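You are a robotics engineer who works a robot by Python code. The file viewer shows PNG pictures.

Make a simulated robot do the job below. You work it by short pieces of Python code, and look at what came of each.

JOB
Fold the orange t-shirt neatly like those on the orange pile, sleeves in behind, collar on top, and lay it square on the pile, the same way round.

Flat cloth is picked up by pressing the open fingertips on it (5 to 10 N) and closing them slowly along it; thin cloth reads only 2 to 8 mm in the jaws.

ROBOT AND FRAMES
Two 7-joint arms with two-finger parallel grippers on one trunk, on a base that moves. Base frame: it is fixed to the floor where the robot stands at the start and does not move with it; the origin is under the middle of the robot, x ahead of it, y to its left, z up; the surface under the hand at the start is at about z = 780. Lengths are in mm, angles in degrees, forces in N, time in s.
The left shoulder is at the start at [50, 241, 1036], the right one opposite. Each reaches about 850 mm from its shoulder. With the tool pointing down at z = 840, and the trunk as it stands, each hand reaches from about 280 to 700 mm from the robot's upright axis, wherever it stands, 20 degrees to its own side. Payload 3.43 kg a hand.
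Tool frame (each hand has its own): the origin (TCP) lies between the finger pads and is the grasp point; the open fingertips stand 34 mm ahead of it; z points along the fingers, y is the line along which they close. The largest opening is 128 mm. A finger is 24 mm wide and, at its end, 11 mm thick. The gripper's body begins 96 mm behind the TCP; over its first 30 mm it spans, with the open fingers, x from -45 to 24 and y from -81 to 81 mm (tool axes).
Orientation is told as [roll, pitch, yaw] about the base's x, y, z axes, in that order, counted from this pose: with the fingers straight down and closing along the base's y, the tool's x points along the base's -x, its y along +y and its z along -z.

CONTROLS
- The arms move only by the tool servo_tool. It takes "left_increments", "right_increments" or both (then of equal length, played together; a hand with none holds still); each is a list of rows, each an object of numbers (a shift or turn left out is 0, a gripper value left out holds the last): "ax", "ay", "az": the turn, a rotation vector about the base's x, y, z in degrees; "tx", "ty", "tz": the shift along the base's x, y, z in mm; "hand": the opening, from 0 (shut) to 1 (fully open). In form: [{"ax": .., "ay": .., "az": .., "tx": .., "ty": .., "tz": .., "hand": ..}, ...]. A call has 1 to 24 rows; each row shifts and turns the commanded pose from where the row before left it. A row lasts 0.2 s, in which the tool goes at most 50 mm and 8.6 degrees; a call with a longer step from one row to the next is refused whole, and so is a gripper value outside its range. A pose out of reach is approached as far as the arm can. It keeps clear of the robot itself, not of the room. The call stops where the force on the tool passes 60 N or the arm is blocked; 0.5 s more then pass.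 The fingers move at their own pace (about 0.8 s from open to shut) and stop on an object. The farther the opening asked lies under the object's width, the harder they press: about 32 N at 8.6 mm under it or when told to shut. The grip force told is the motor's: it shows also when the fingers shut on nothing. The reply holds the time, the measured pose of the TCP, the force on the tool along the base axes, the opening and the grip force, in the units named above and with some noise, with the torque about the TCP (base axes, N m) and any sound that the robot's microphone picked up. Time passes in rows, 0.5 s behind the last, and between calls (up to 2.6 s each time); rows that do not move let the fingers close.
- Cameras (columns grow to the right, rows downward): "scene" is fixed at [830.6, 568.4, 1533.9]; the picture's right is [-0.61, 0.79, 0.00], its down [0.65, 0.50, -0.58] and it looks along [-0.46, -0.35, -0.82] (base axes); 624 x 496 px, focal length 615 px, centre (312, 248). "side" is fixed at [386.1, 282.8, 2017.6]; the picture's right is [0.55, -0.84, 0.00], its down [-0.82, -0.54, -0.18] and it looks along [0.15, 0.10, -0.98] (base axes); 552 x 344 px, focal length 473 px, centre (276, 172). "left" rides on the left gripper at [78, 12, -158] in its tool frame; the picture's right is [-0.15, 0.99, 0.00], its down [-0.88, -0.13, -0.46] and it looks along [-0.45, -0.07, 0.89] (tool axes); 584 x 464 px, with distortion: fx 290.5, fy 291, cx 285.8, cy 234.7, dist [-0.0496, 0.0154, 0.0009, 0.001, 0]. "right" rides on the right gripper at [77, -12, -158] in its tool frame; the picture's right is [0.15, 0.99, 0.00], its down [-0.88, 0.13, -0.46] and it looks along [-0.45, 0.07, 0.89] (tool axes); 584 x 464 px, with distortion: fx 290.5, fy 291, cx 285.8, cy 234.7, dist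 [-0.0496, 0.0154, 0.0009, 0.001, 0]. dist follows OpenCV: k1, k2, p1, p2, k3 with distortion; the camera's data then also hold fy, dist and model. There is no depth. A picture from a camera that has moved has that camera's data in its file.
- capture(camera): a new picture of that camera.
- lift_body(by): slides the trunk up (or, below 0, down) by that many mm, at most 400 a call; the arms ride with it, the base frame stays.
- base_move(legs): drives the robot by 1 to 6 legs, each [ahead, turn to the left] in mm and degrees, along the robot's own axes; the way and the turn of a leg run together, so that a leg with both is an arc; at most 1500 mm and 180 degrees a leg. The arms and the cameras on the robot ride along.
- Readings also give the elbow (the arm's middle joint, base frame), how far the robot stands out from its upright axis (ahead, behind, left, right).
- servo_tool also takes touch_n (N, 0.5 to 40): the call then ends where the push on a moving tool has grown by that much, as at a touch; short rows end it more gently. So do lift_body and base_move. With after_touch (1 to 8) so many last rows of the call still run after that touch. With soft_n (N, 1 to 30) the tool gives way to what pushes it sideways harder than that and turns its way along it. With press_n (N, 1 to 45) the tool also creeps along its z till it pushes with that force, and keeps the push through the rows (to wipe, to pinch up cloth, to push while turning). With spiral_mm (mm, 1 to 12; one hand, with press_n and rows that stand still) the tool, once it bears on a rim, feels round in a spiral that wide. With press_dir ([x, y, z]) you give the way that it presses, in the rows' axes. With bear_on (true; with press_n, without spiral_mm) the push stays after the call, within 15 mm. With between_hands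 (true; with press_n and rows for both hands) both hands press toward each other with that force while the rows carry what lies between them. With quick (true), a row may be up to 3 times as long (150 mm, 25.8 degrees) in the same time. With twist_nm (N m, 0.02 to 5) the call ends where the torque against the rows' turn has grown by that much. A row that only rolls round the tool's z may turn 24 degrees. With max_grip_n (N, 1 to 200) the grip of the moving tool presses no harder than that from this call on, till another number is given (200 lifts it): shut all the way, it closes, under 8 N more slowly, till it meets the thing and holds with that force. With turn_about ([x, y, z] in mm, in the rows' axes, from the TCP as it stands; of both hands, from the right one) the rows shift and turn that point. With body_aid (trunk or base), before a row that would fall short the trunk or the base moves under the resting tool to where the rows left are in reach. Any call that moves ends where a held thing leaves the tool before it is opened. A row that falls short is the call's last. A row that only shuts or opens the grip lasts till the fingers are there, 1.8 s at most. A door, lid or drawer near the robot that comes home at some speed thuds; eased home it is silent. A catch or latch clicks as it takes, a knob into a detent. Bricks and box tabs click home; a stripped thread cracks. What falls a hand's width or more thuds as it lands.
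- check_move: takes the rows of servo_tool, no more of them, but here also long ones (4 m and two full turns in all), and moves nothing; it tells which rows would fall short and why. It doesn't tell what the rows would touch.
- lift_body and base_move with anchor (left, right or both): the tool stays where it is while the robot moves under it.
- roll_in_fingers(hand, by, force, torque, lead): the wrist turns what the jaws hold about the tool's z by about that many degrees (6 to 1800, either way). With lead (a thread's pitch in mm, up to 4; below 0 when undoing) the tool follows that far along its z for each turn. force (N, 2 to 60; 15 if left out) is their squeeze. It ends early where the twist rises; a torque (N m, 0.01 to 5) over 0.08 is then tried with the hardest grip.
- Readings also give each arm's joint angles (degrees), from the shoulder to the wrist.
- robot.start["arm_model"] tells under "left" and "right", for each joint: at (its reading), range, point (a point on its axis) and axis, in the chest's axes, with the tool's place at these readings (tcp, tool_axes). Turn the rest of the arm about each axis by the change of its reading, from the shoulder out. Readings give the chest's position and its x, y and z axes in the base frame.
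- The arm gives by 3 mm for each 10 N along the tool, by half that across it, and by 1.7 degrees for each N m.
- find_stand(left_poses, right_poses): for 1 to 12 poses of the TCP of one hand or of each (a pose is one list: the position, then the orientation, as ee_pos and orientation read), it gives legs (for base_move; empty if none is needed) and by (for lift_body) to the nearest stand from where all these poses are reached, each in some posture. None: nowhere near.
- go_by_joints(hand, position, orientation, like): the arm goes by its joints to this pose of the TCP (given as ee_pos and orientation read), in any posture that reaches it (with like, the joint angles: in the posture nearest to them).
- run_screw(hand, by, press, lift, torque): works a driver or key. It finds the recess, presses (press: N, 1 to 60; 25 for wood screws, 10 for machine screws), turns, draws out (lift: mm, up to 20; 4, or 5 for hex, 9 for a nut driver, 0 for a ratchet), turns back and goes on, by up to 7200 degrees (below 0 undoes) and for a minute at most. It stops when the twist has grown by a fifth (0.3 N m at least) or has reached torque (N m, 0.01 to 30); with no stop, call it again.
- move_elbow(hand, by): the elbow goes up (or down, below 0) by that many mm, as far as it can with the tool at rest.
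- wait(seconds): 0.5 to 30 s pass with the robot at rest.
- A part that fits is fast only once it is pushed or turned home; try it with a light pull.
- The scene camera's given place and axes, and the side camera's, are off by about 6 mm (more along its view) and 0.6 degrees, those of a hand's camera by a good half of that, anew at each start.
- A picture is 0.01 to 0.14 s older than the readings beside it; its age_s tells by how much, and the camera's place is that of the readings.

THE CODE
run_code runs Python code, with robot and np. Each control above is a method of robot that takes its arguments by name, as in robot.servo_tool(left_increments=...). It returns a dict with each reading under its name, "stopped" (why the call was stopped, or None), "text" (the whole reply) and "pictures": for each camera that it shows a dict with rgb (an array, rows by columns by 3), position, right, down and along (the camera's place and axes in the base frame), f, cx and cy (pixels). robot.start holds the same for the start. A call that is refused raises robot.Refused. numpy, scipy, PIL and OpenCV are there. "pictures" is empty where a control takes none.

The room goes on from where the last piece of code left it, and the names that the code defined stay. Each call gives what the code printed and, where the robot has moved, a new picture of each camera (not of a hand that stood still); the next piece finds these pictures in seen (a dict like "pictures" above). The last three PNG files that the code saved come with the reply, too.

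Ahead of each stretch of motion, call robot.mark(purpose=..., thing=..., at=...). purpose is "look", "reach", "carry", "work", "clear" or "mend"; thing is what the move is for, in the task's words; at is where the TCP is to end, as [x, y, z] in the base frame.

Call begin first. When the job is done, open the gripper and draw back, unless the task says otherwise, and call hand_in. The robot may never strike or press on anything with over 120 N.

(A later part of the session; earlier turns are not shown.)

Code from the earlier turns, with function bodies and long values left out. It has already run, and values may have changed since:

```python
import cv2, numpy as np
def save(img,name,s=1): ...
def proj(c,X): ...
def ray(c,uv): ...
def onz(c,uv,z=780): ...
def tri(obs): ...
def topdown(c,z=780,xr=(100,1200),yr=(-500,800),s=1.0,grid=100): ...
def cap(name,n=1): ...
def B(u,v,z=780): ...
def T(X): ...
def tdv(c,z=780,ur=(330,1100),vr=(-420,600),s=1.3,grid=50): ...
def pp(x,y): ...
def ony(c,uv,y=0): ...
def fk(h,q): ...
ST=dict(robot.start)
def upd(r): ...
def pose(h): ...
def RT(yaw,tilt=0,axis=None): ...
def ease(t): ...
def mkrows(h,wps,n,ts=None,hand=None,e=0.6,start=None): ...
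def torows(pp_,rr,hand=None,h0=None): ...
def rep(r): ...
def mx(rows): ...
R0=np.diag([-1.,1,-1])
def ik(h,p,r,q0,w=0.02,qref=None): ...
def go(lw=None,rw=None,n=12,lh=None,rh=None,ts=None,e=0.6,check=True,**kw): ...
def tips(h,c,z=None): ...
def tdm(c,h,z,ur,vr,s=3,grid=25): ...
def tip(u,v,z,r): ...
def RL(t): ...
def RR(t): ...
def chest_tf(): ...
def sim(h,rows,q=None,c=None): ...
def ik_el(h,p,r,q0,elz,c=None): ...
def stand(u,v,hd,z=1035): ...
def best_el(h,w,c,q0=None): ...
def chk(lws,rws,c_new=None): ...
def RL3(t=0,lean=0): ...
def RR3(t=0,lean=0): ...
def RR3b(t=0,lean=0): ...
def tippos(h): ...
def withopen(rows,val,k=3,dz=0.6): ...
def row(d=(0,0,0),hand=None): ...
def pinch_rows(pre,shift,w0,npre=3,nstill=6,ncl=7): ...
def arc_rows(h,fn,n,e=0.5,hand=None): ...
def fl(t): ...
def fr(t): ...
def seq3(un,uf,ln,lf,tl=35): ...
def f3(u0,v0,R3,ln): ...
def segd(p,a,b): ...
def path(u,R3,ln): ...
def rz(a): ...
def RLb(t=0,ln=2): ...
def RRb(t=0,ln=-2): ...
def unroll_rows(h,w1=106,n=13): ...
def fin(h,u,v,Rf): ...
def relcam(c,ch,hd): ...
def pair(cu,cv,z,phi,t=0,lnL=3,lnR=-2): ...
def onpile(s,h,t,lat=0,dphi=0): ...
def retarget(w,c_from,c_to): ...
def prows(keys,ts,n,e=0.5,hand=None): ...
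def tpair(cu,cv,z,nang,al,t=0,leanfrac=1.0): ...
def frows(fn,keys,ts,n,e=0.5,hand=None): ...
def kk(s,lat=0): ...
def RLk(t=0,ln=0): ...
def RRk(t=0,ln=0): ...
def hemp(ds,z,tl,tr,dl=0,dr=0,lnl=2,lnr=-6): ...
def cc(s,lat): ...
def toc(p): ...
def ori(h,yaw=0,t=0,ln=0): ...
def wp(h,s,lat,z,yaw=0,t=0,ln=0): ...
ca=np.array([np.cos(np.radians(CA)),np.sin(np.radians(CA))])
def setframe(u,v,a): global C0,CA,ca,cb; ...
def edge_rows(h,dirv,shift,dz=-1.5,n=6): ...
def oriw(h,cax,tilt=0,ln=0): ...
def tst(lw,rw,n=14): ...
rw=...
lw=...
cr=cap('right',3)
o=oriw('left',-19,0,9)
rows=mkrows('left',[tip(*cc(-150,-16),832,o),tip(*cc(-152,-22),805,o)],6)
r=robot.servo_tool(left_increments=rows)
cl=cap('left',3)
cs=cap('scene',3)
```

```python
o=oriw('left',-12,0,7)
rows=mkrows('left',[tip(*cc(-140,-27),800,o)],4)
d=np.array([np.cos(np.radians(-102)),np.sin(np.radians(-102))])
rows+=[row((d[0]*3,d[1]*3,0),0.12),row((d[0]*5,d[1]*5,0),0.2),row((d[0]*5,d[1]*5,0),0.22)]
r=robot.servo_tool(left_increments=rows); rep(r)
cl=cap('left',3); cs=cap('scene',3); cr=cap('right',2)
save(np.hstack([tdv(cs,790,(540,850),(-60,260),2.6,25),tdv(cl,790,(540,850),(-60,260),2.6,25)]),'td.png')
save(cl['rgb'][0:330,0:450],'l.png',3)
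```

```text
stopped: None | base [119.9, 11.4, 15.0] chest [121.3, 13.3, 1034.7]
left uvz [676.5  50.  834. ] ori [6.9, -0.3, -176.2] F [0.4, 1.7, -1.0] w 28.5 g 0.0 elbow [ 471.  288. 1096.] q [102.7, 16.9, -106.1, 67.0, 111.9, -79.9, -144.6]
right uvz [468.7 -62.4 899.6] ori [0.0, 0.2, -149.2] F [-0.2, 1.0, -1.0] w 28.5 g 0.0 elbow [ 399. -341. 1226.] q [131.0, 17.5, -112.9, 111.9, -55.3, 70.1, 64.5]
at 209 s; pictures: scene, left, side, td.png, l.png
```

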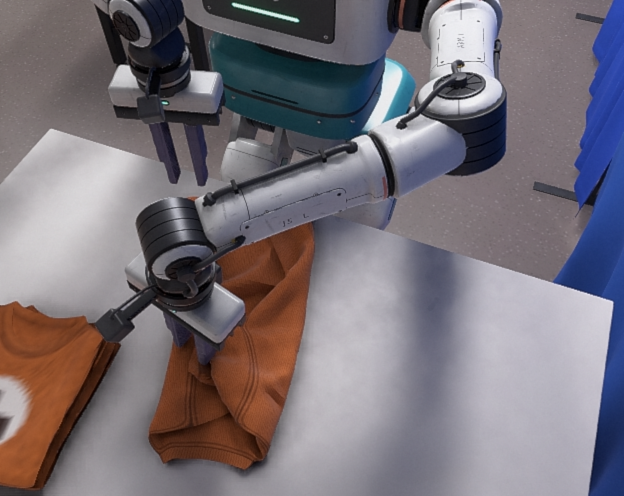

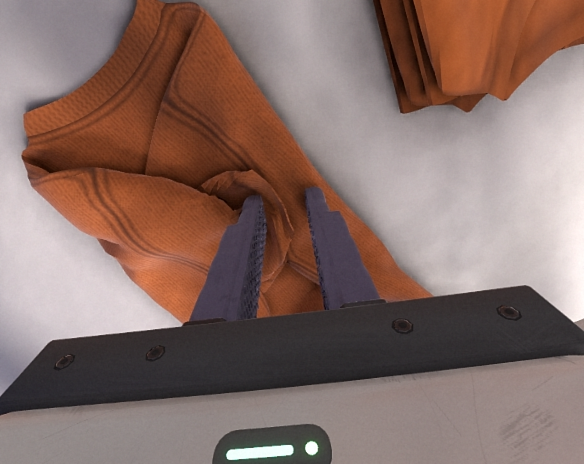

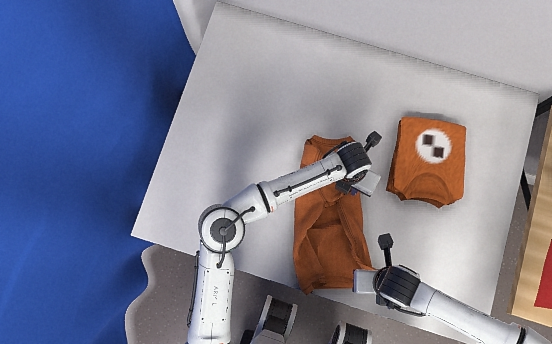

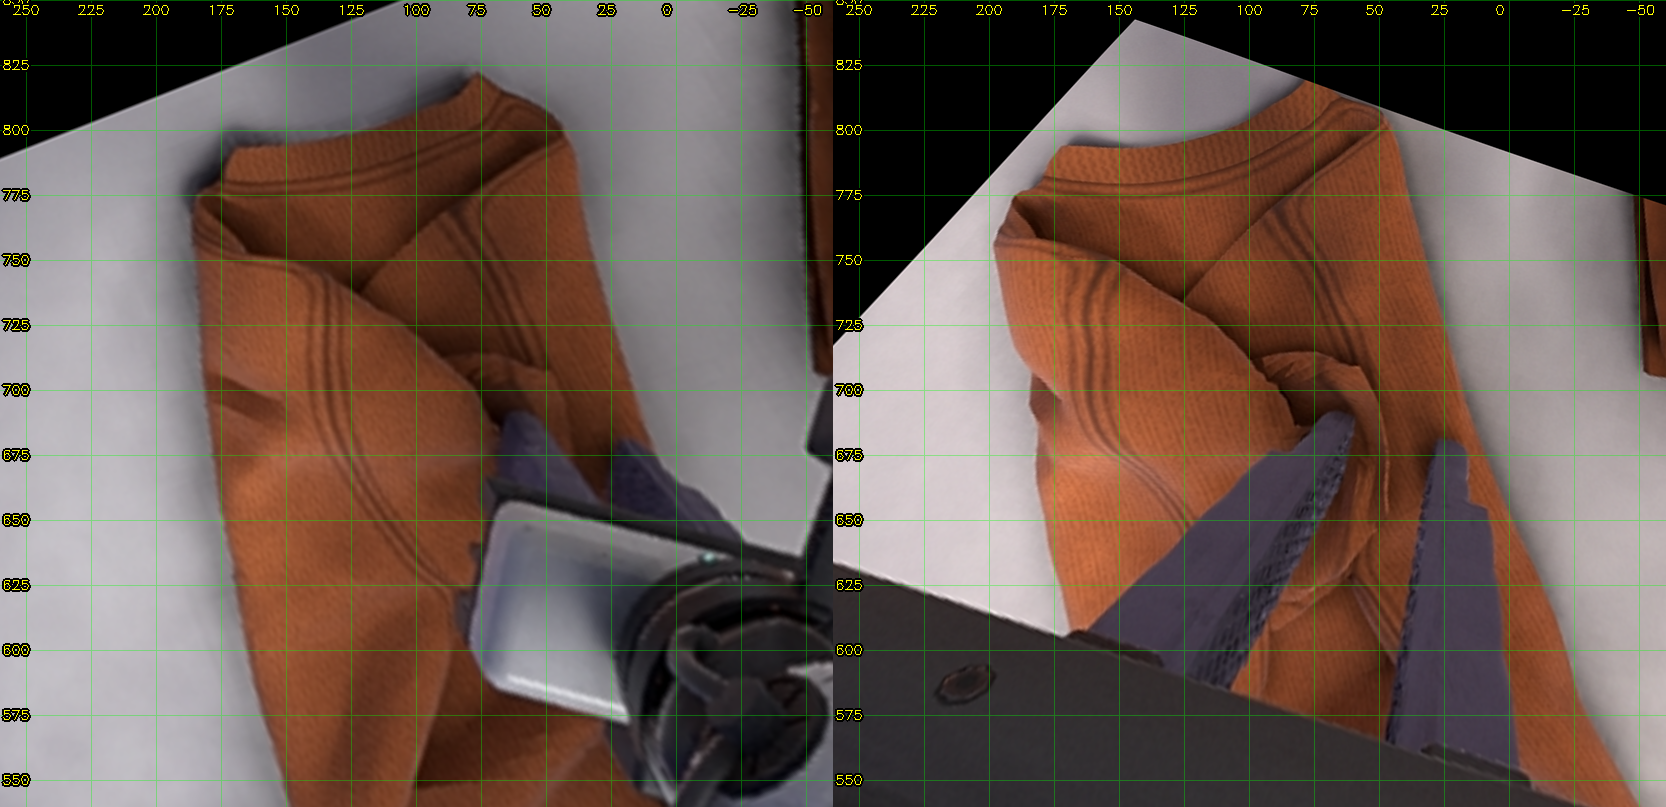

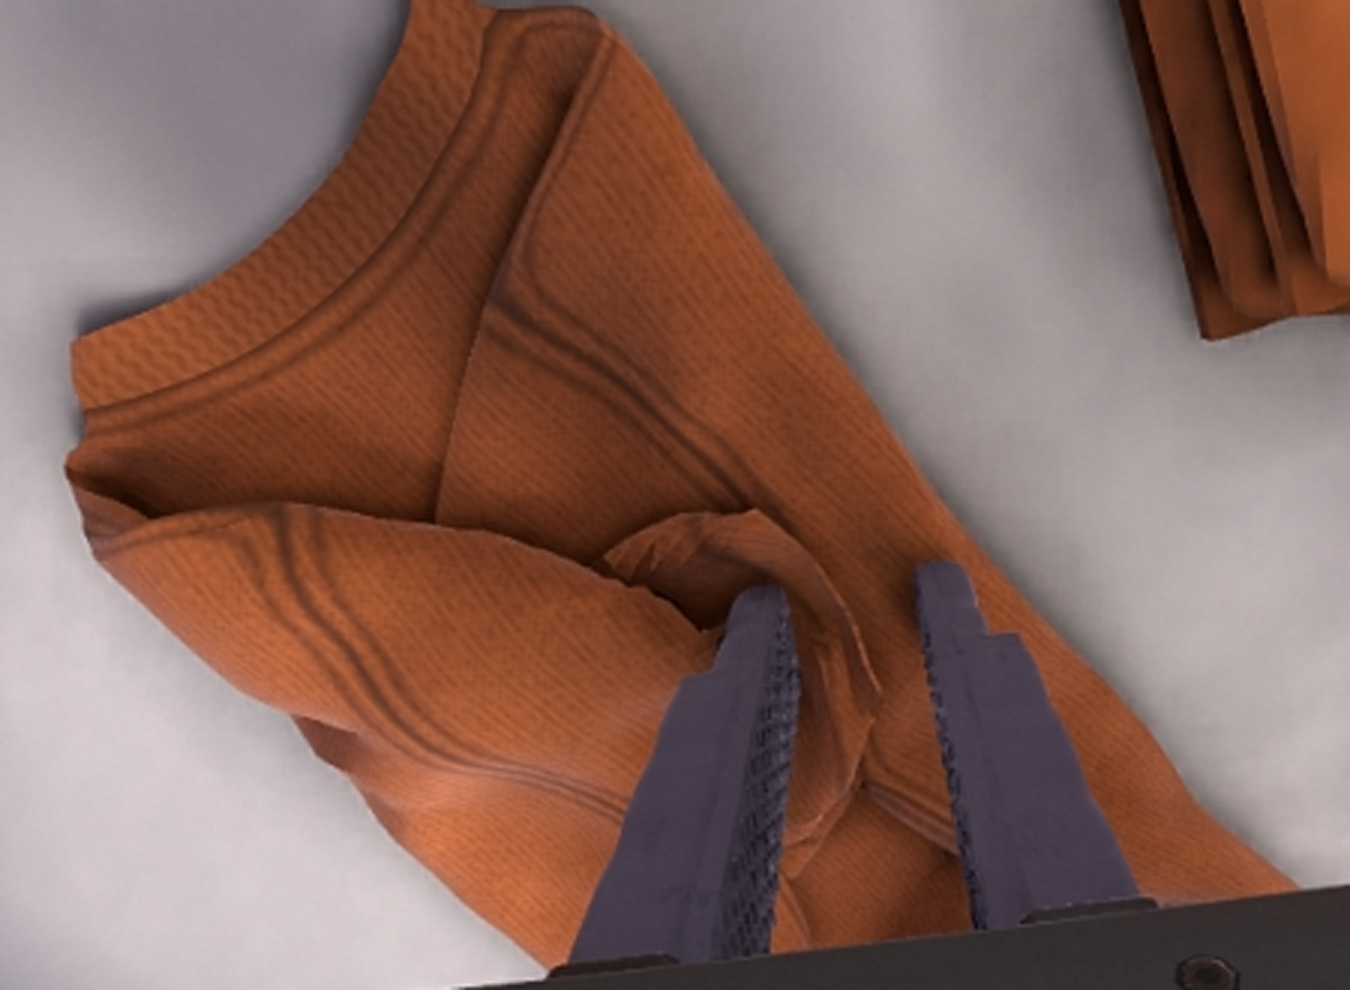

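```python
robot.mark(purpose='mend',thing='orange t-shirt: smooth the left sleeve',at=list(map(float,tip(684,12,799,oriw('left',-5,0,14))[0])))
p=tippos('left'); print(p)
r=go([tip(p[0]+1,p[1]-4,798.5,oriw('left',-8,0,13)),tip(p[0]+4,p[1]-20,798.5,oriw('left',-5,0,14)),tip(p[0]+7,p[1]-34,799,oriw('left',-5,0,14))],None,n=8,ts=[0.3,0.65,1],e=0.3)
cl=cap('left',3); cs=cap('scene',3); cr=cap('right',2)
save(np.hstack([tdv(cs,790,(540,850),(-60,260),2.6,25),tdv(cl,790,(540,850),(-60,260),2.6,25)]),'td.png')
save(cl['rgb'][0:330,0:450],'l.png',3)
```

```text
[675.44609574  46.02893711 800.24671306]
[array([7.8, 3. ])]
stopped: None | base [119.9, 11.4, 15.0] chest [121.3, 13.4, 1034.7]
left uvz [682.9  20.2 832.2] ori [14.1, 0.3, -169.1] F [-0.5, 1.7, -1.1] w 28.5 g 0.0 elbow [ 473.  287. 1083.] q [100.0, 17.0, -102.9, 66.1, 113.1, -75.2, -138.6]
right uvz [468.7 -62.3 899.6] ori [0.0, 0.2, -149.2] F [-0.2, 1.2, -0.8] w 28.5 g 0.1 elbow [ 399. -341. 1226.] q [131.0, 17.5, -112.9, 111.9, -55.4, 70.1, 64.5]
at 211 s; pictures: scene, left, side, td.png, l.png
```

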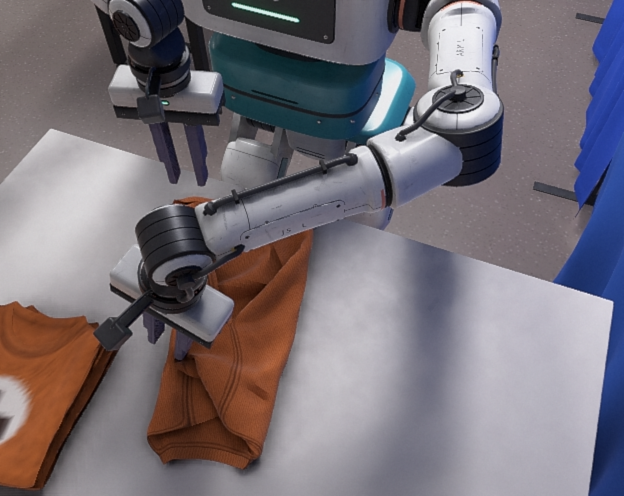

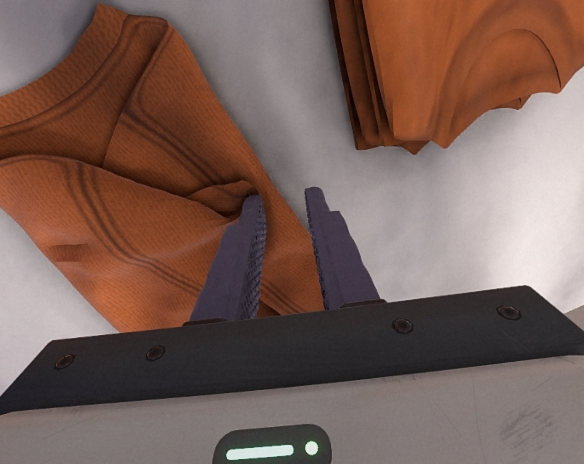

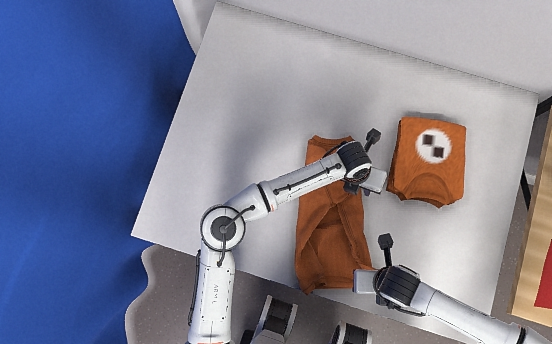

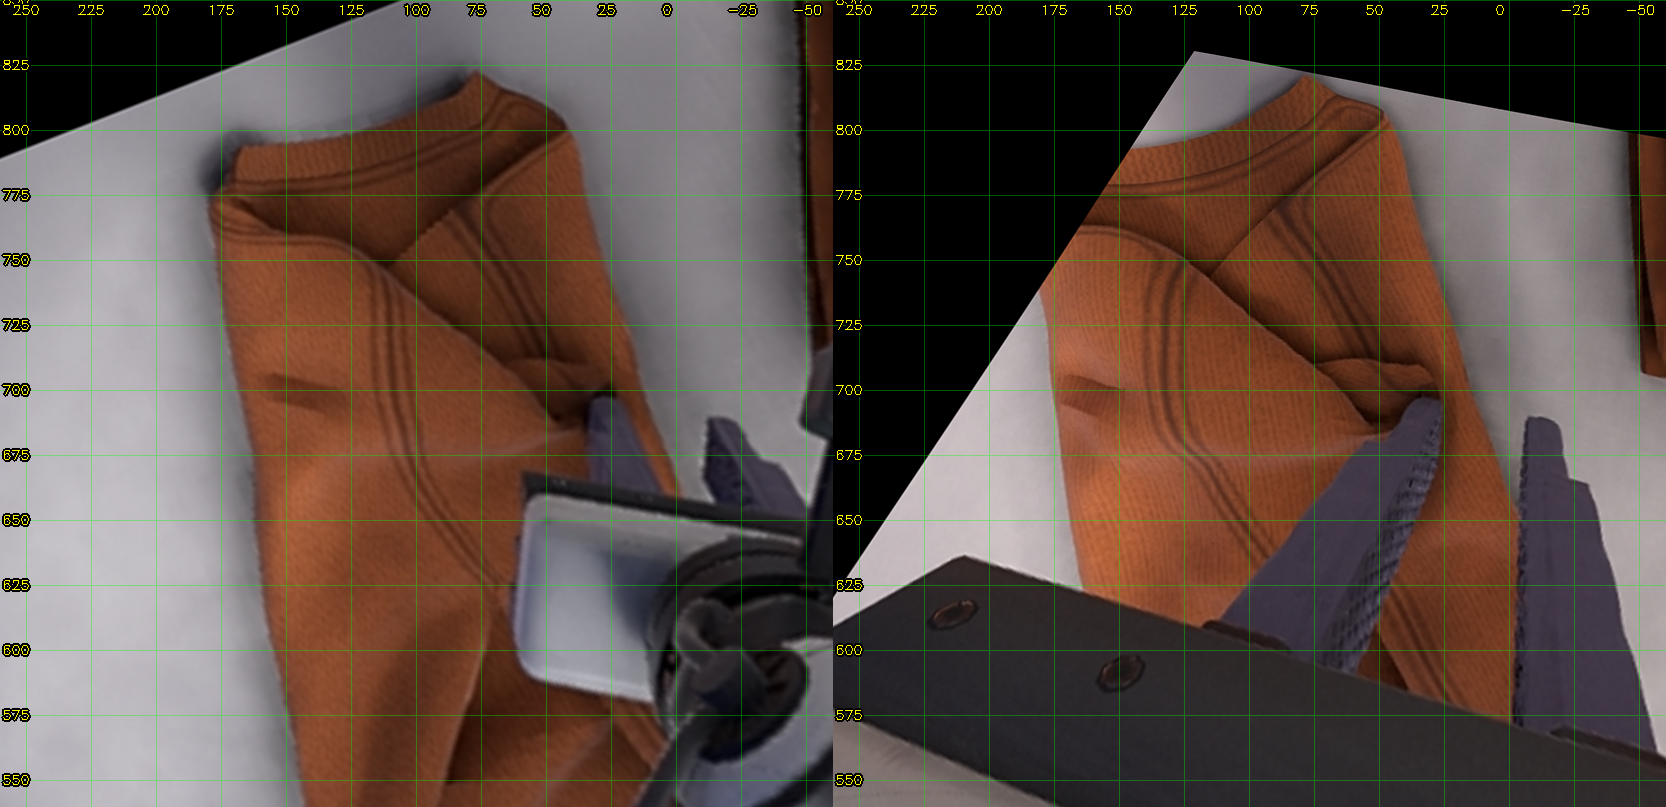

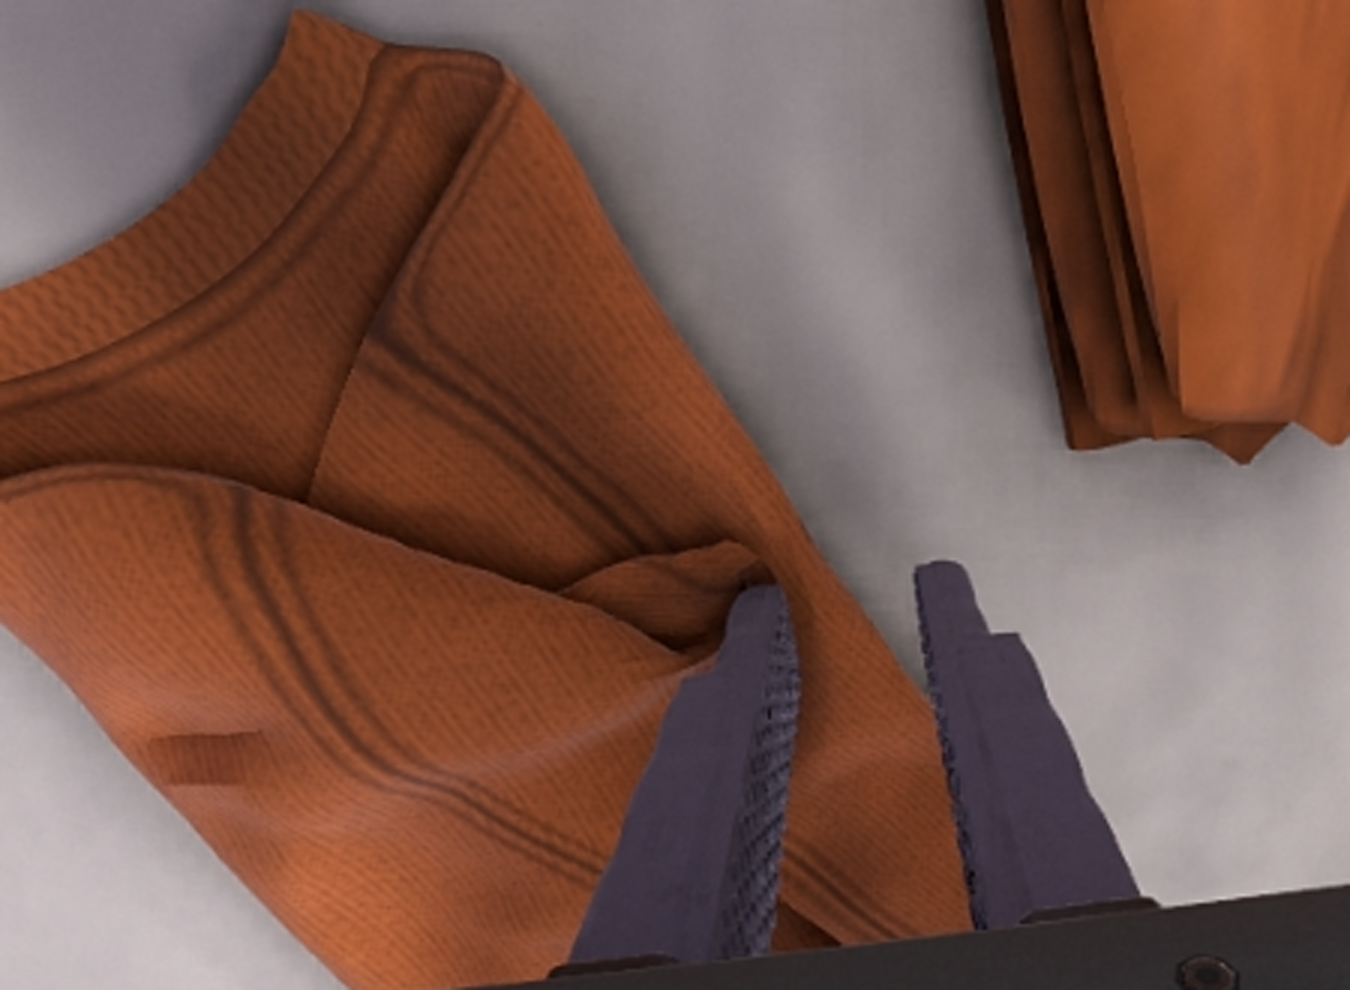

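```python
def pinopen_rows(h,dirv,w1,n=9,pre=-3,nst=5):
    p,r_=pose(h); y=(r_.as_matrix()@R0)[:,1]; y=y if T(y)[:2]@np.array(dirv)>0 else -y
    w0=ST[h+'_grip_width']; d=T(y*(w1-w0)/2/n)
    return [row((0,0,pre))]+[row() for _ in range(nst)]+[row(d,(w0+(w1-w0)*(i+1)/n)/128) for i in range(n)]+[row()]
o=oriw('left',-10,0,-5)
robot.mark(purpose='mend',thing='orange t-shirt: pin the left cuff and smooth the shoulder outward',at=list(map(float,tip(710,92,792,o)[0])))
p=tippos('left')
lw=[tip(p[0]+1,p[1]+1,828,oriw('left',-6,0,11)),tip(700,60,846,oriw('left',-9,0,0)),tip(707,74,825,o),tip(707,74,795,o)]
r=go(lw,None,n=12,lh=[0.22,0.22,0.22,0.3,0.4,0.48]+[66/128]*6)
cl=cap('left',3); cs=cap('scene',3)
save(np.hstack([tdv(cs,790,(540,850),(-60,260),2.6,25),tdm(cl,['left'],790,(540,850),(-60,260),2.6,25)]),'td.png')
```

```text
[array([15.3,  2.9])]
stopped: None | base [119.9, 11.4, 15.0] chest [121.3, 13.4, 1034.1]
left uvz [706.8  71.6 829.1] ori [-4.8, -0.2, -174.1] F [0.5, -0.1, 0.6] w 65.7 g 0.1 elbow [ 477.  246. 1097.] q [103.0, 9.1, -110.5, 56.1, 107.1, -85.3, -145.4]
right uvz [468.8 -62.3 899.7] ori [0.0, 0.2, -149.2] F [0.2, 1.2, 0.0] w 28.5 g 0.1 elbow [ 399. -341. 1226.] q [131.0, 17.5, -112.9, 111.9, -55.3, 70.2, 64.5]
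at 214 s; pictures: scene, left, side, td.png
```

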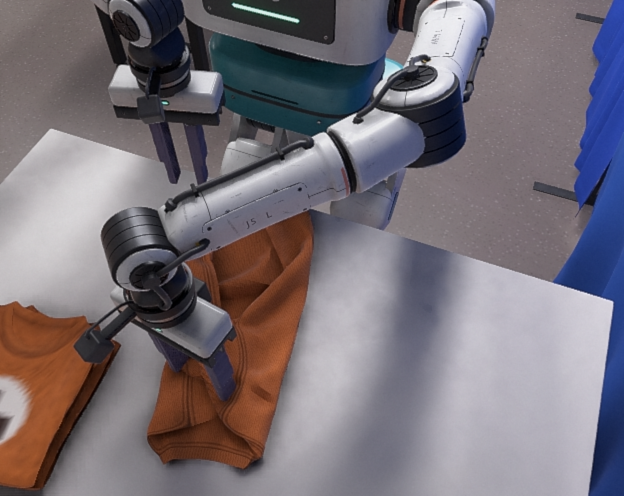

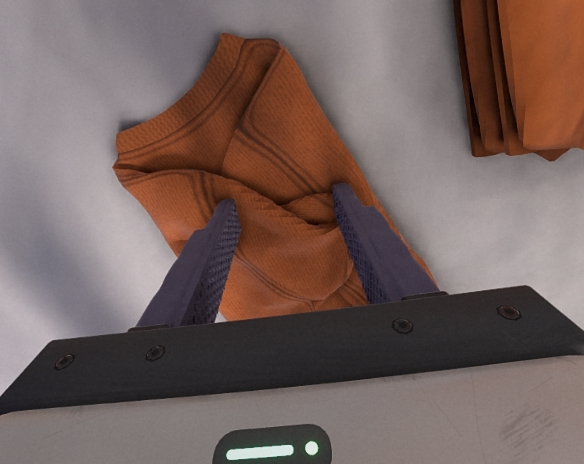

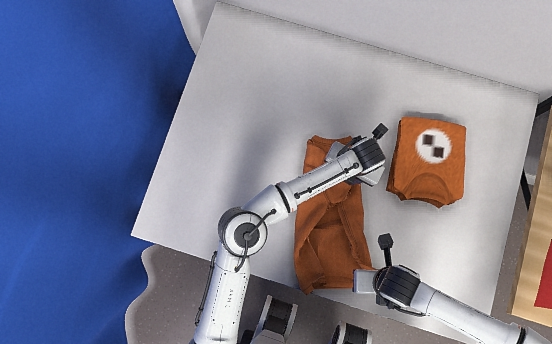

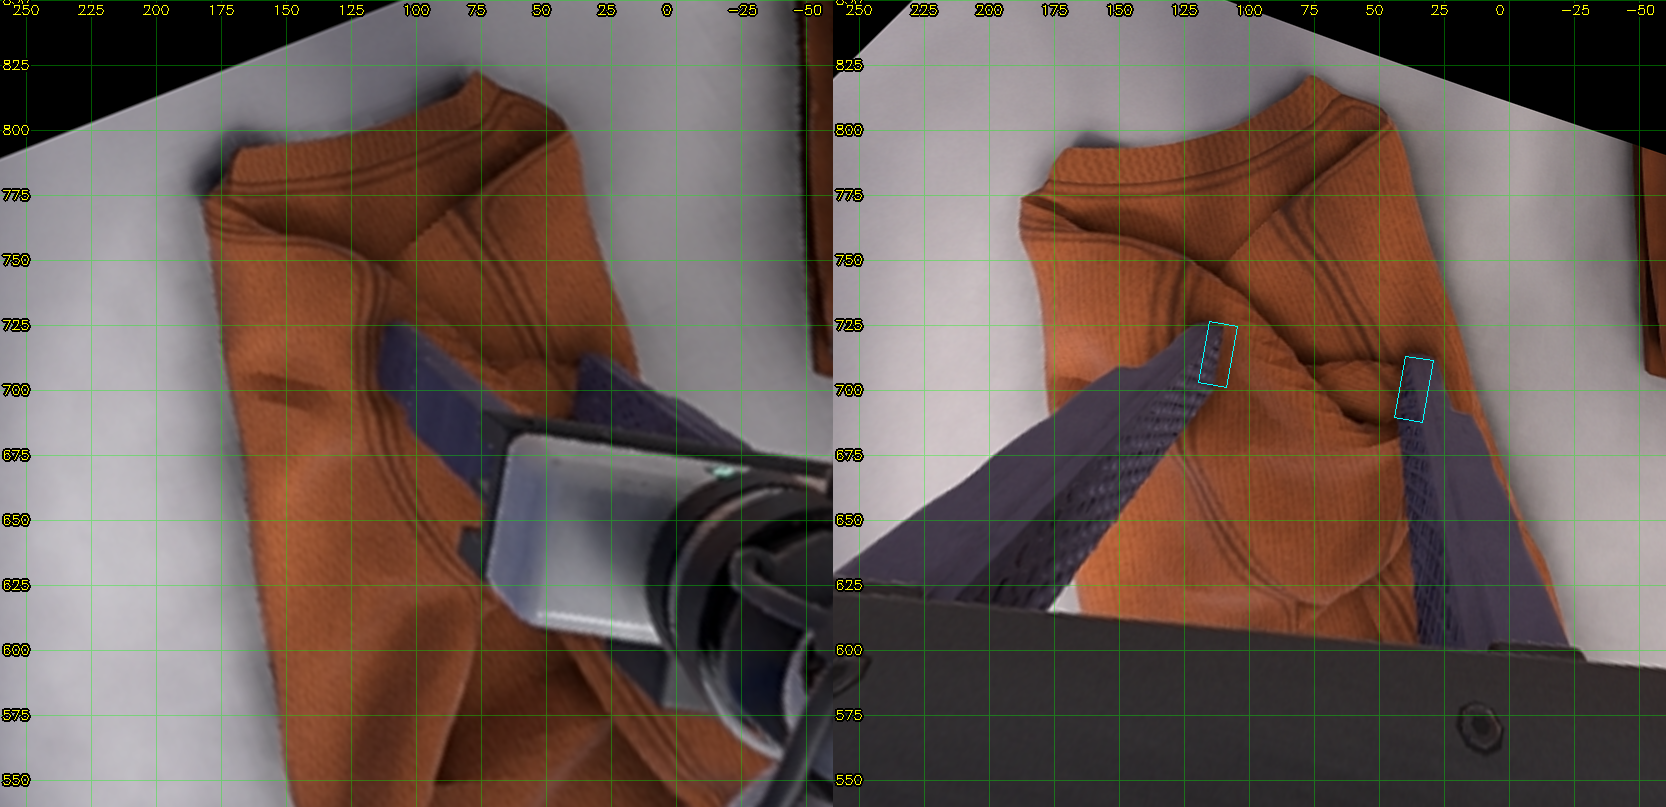

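```python
rows=pinopen_rows('left',(0,1),96,n=8,pre=-3,nst=5)
r=robot.servo_tool(left_increments=rows,press_n=4); rep(r); print(tippos('left'))
cl=cap('left',3); cs=cap('scene',3)
save(np.hstack([tdv(cs,790,(540,850),(-60,260),2.6,25),tdm(cl,['left'],790,(540,850),(-60,260),2.6,25)]),'td.png')
```

```text
stopped: None | base [119.9, 11.3, 15.0] chest [121.1, 13.2, 1034.0]
left uvz [708.8  85.2 823.4] ori [-4.6, -0.3, -174.0] F [0.4, -1.7, 3.6] w 95.8 g 0.2 elbow [ 476.  256. 1093.] q [102.2, 11.0, -110.2, 56.9, 106.2, -85.0, -146.3]
right uvz [468.5 -62.5 899.7] ori [0.0, 0.3, -149.2] F [0.0, 1.0, -0.3] w 28.5 g 0.1 elbow [ 399. -341. 1226.] q [131.0, 17.5, -112.9, 111.9, -55.3, 70.2, 64.5]
[709.04844734  87.90609069 789.50998269]
at 217 s; pictures: scene, left, side, td.png
```

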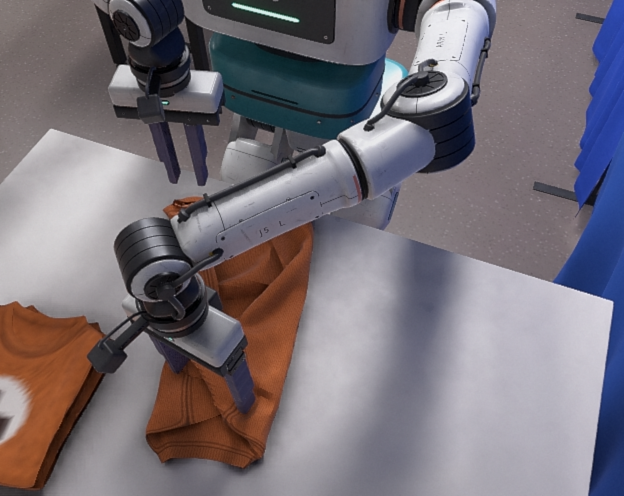

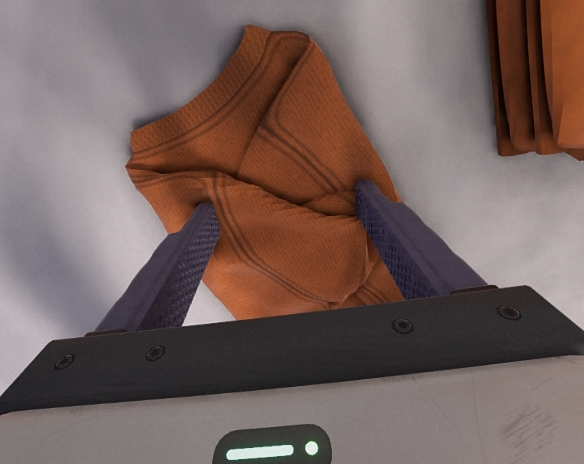

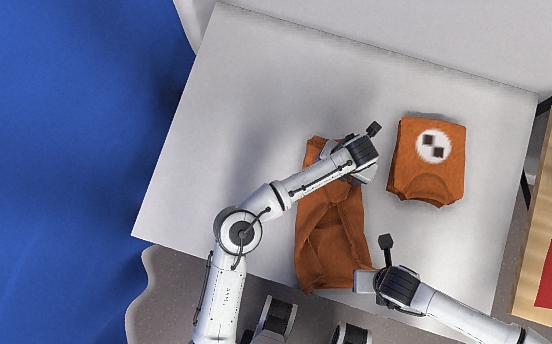

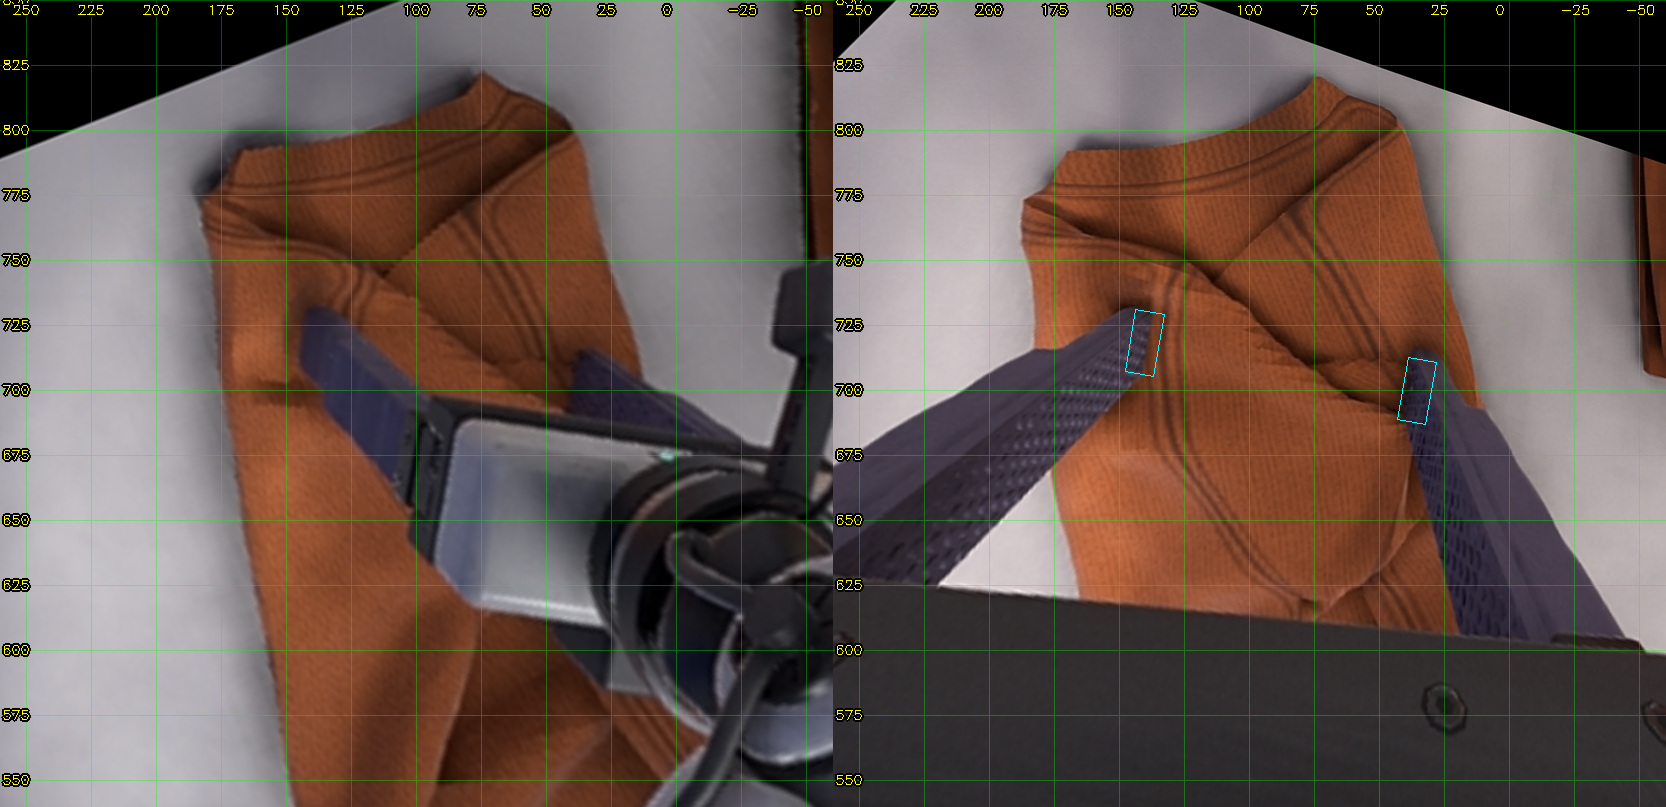

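```python
def finger_pose(h,fp,o,side,w):
    "TCP pose such that the fingertip on the side 'side' (2D table dir) is at fp (u,v,z)"
    M=o.as_matrix()@R0; y=M[:,1]; y=y if T(y)[:2]@np.array(side)>0 else -y
    c=B(*fp)-y*(w/2+5.5); return (c-34*M[:,2],o)
def finger_at(h,side):
    p,o=pose(h); M=o.as_matrix()@R0; y=M[:,1]; y=y if T(y)[:2]@np.array(side)>0 else -y
    return T(p+34*M[:,2]+y*(ST[h+'_grip_width']/2+5.5))
A=finger_at('left',(0,1)); print(A); w=ST['left_grip_width']
o=oriw('left',-10,0,7)
lw=[finger_pose('left',(A[0],A[1],793.5),o,(0,1),w),finger_pose('left',(A[0]+1,A[1]+13,792.5),o,(0,1),w),finger_pose('left',(A[0]+2,A[1]+26,792.5),o,(0,1),w)]
r=go(lw,None,n=9,ts=[0.4,0.7,1],e=0.3)
cl=cap('left',3); cs=cap('scene',3)
save(np.hstack([tdv(cs,790,(540,850),(-60,260),2.6,25),tdm(cl,['left'],790,(540,850),(-60,260),2.6,25)]),'td.png')
```

```text
[718.22197789 140.33762685 793.79254655]
[array([6. , 3.4])]
stopped: None | base [119.9, 11.4, 15.0] chest [121.3, 13.4, 1034.0]
left uvz [712.4 119.7 831. ] ori [6.6, 0.0, -174.0] F [0.8, 0.0, -0.9] w 95.8 g 0.0 elbow [ 466.  312. 1082.] q [100.3, 21.6, -104.3, 59.7, 109.5, -82.9, -153.3]
right uvz [468.7 -62.4 899.6] ori [0.0, 0.2, -149.2] F [-0.1, 0.6, -0.1] w 28.5 g 0.0 elbow [ 399. -341. 1226.] q [131.0, 17.5, -112.9, 111.9, -55.3, 70.2, 64.5]
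at 219 s; pictures: scene, left, side, td.png
```

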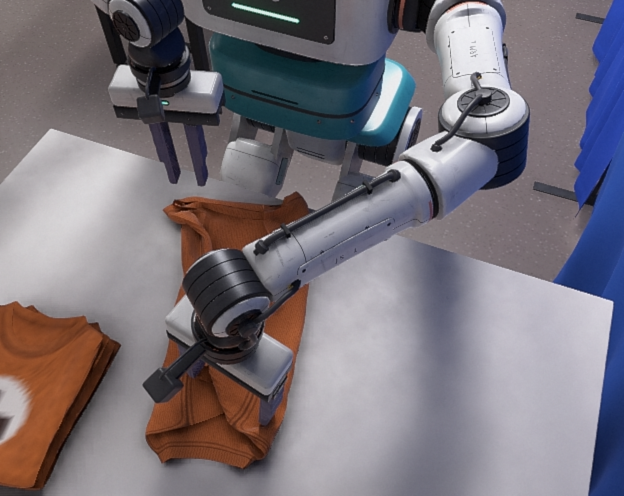

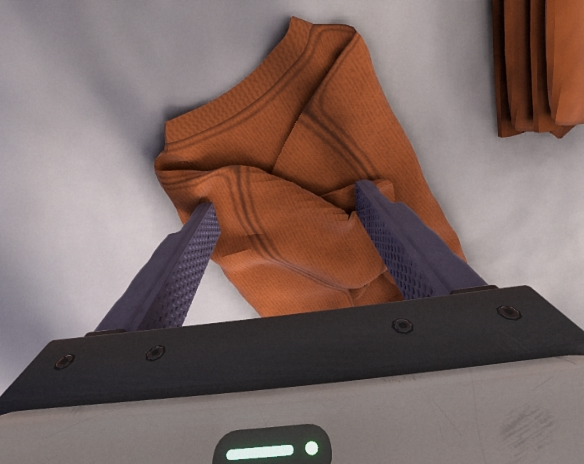

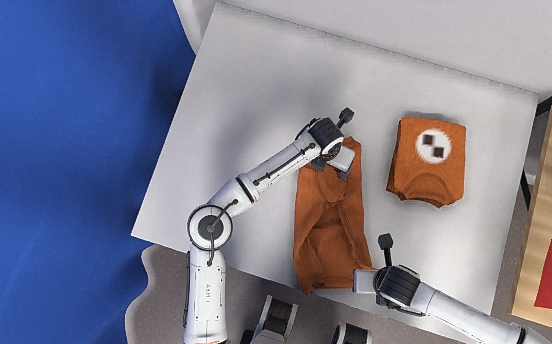

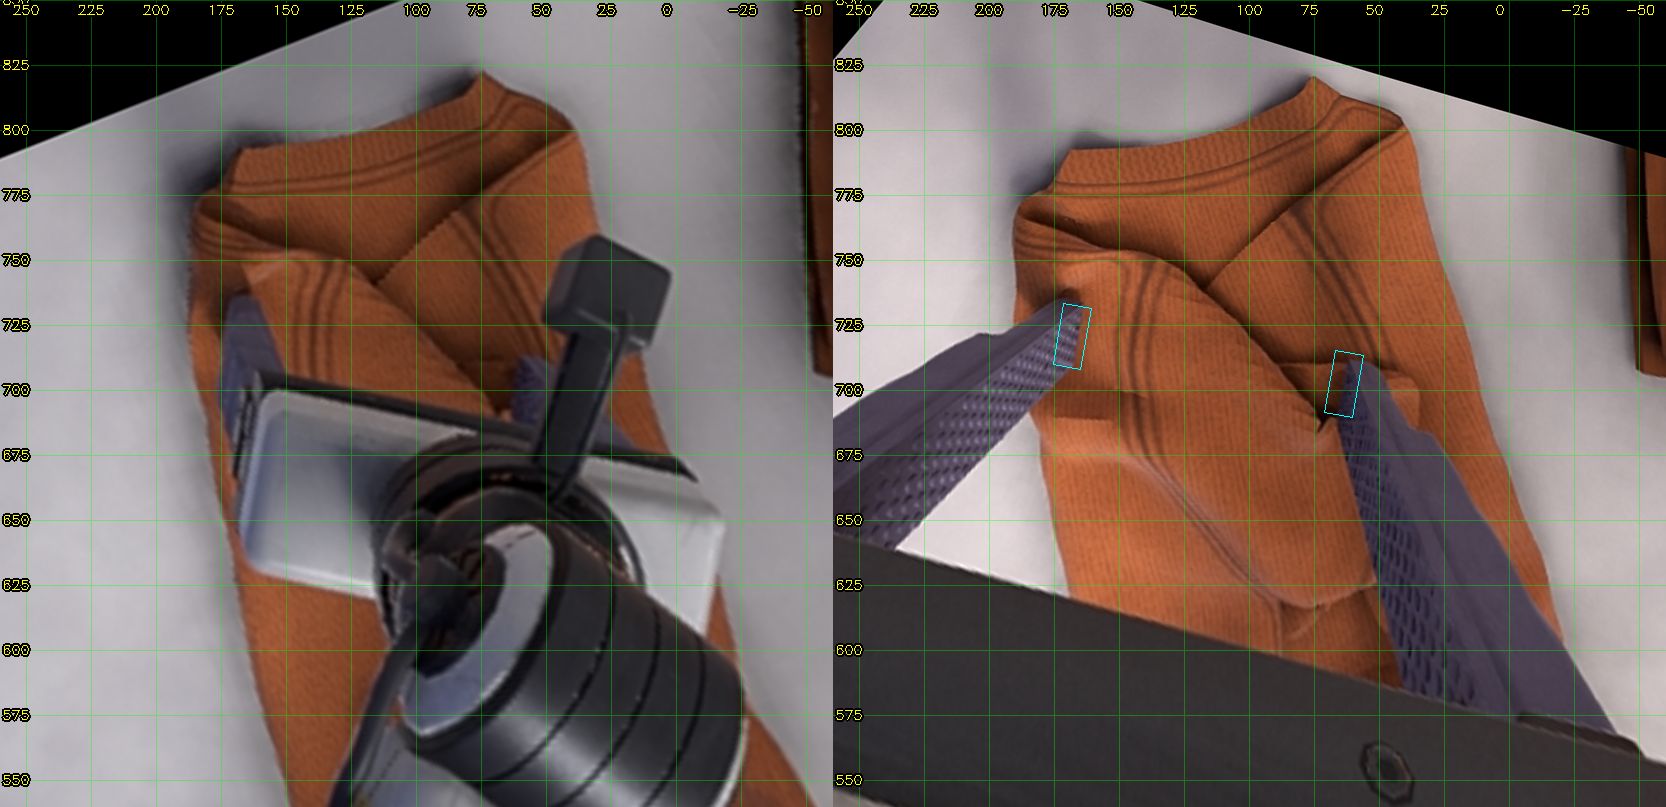

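```python
A=finger_at('left',(0,1)); print(A); w=ST['left_grip_width']
o=oriw('left',-10,3,0.5)
e=finger_pose('left',(A[0]+2,A[1]+6,792),o,(0,1),w)
robot.mark(purpose='mend',thing='orange t-shirt: slide it clear of the table edge',at=list(map(float,e[0]+B(ca[0]*40,ca[1]*40,0))))
r=go([e],None,n=4)
rows=[row((0,0,-3))]+[row() for _ in range(4)]+[row((ca[0]*d,ca[1]*d,0)) for d in (2,4,5,6,6,6,5,4,2)]
print(robot.check_move(left_increments=rows)['text'])
r=robot.servo_tool(left_increments=rows,press_n=3.5); rep(r); print(tippos('left'))
cl=cap('left',3); cs=cap('scene',3); cr=cap('right',4); cd=cap('side',3)
save(np.hstack([tdv(cs,788,(380,890),(-130,260),2.2,25),tdv(cd,788,(380,890),(-130,260),2.2,25)]),'td.png')
save(tdm(cr,['right'],790,(380,620),(-130,150),4.5),'tdm.png')
```

```text
[720.80169561 168.13127102 791.08768213]
[array([1.6, 2.1])]
stopped: None | base [119.9, 11.4, 15.0] chest [121.3, 13.3, 1034.7]
left uvz [712.6 121.7 826.8] ori [0.3, 3.2, -174.2] F [0.0, -0.8, -0.9] w 95.8 g 0.0 elbow [ 465.  311. 1094.] q [102.9, 21.1, -108.6, 65.2, 105.4, -79.9, -148.1]
right uvz [468.6 -62.4 899.5] ori [0.0, 0.2, -149.2] F [0.6, 0.4, -0.7] w 28.5 g 0.1 elbow [ 399. -341. 1226.] q [130.9, 17.5, -112.9, 111.9, -55.4, 70.1, 64.5]
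every row is in reach
stopped: None | base [119.9, 11.4, 15.0] chest [121.1, 13.2, 1034.7]
left uvz [750.3 132.3 820.3] ori [0.7, 3.0, -174.2] F [-0.6, -1.3, 3.3] w 95.8 g 0.1 elbow [ 475.  282. 1076.] q [98.9, 15.7, -106.7, 49.1, 105.4, -82.0, -157.8]
right uvz [468.4 -62.4 899.7] ori [0.0, 0.3, -149.2] F [0.5, 0.3, -0.7] w 28.5 g 0.0 elbow [ 399. -341. 1226.] q [131.0, 17.5, -112.9, 111.9, -55.4, 70.1, 64.5]
[751.93382031 131.60228605 786.34912977]
at 224 s; pictures: scene, left, side, td.png, tdm.png
```

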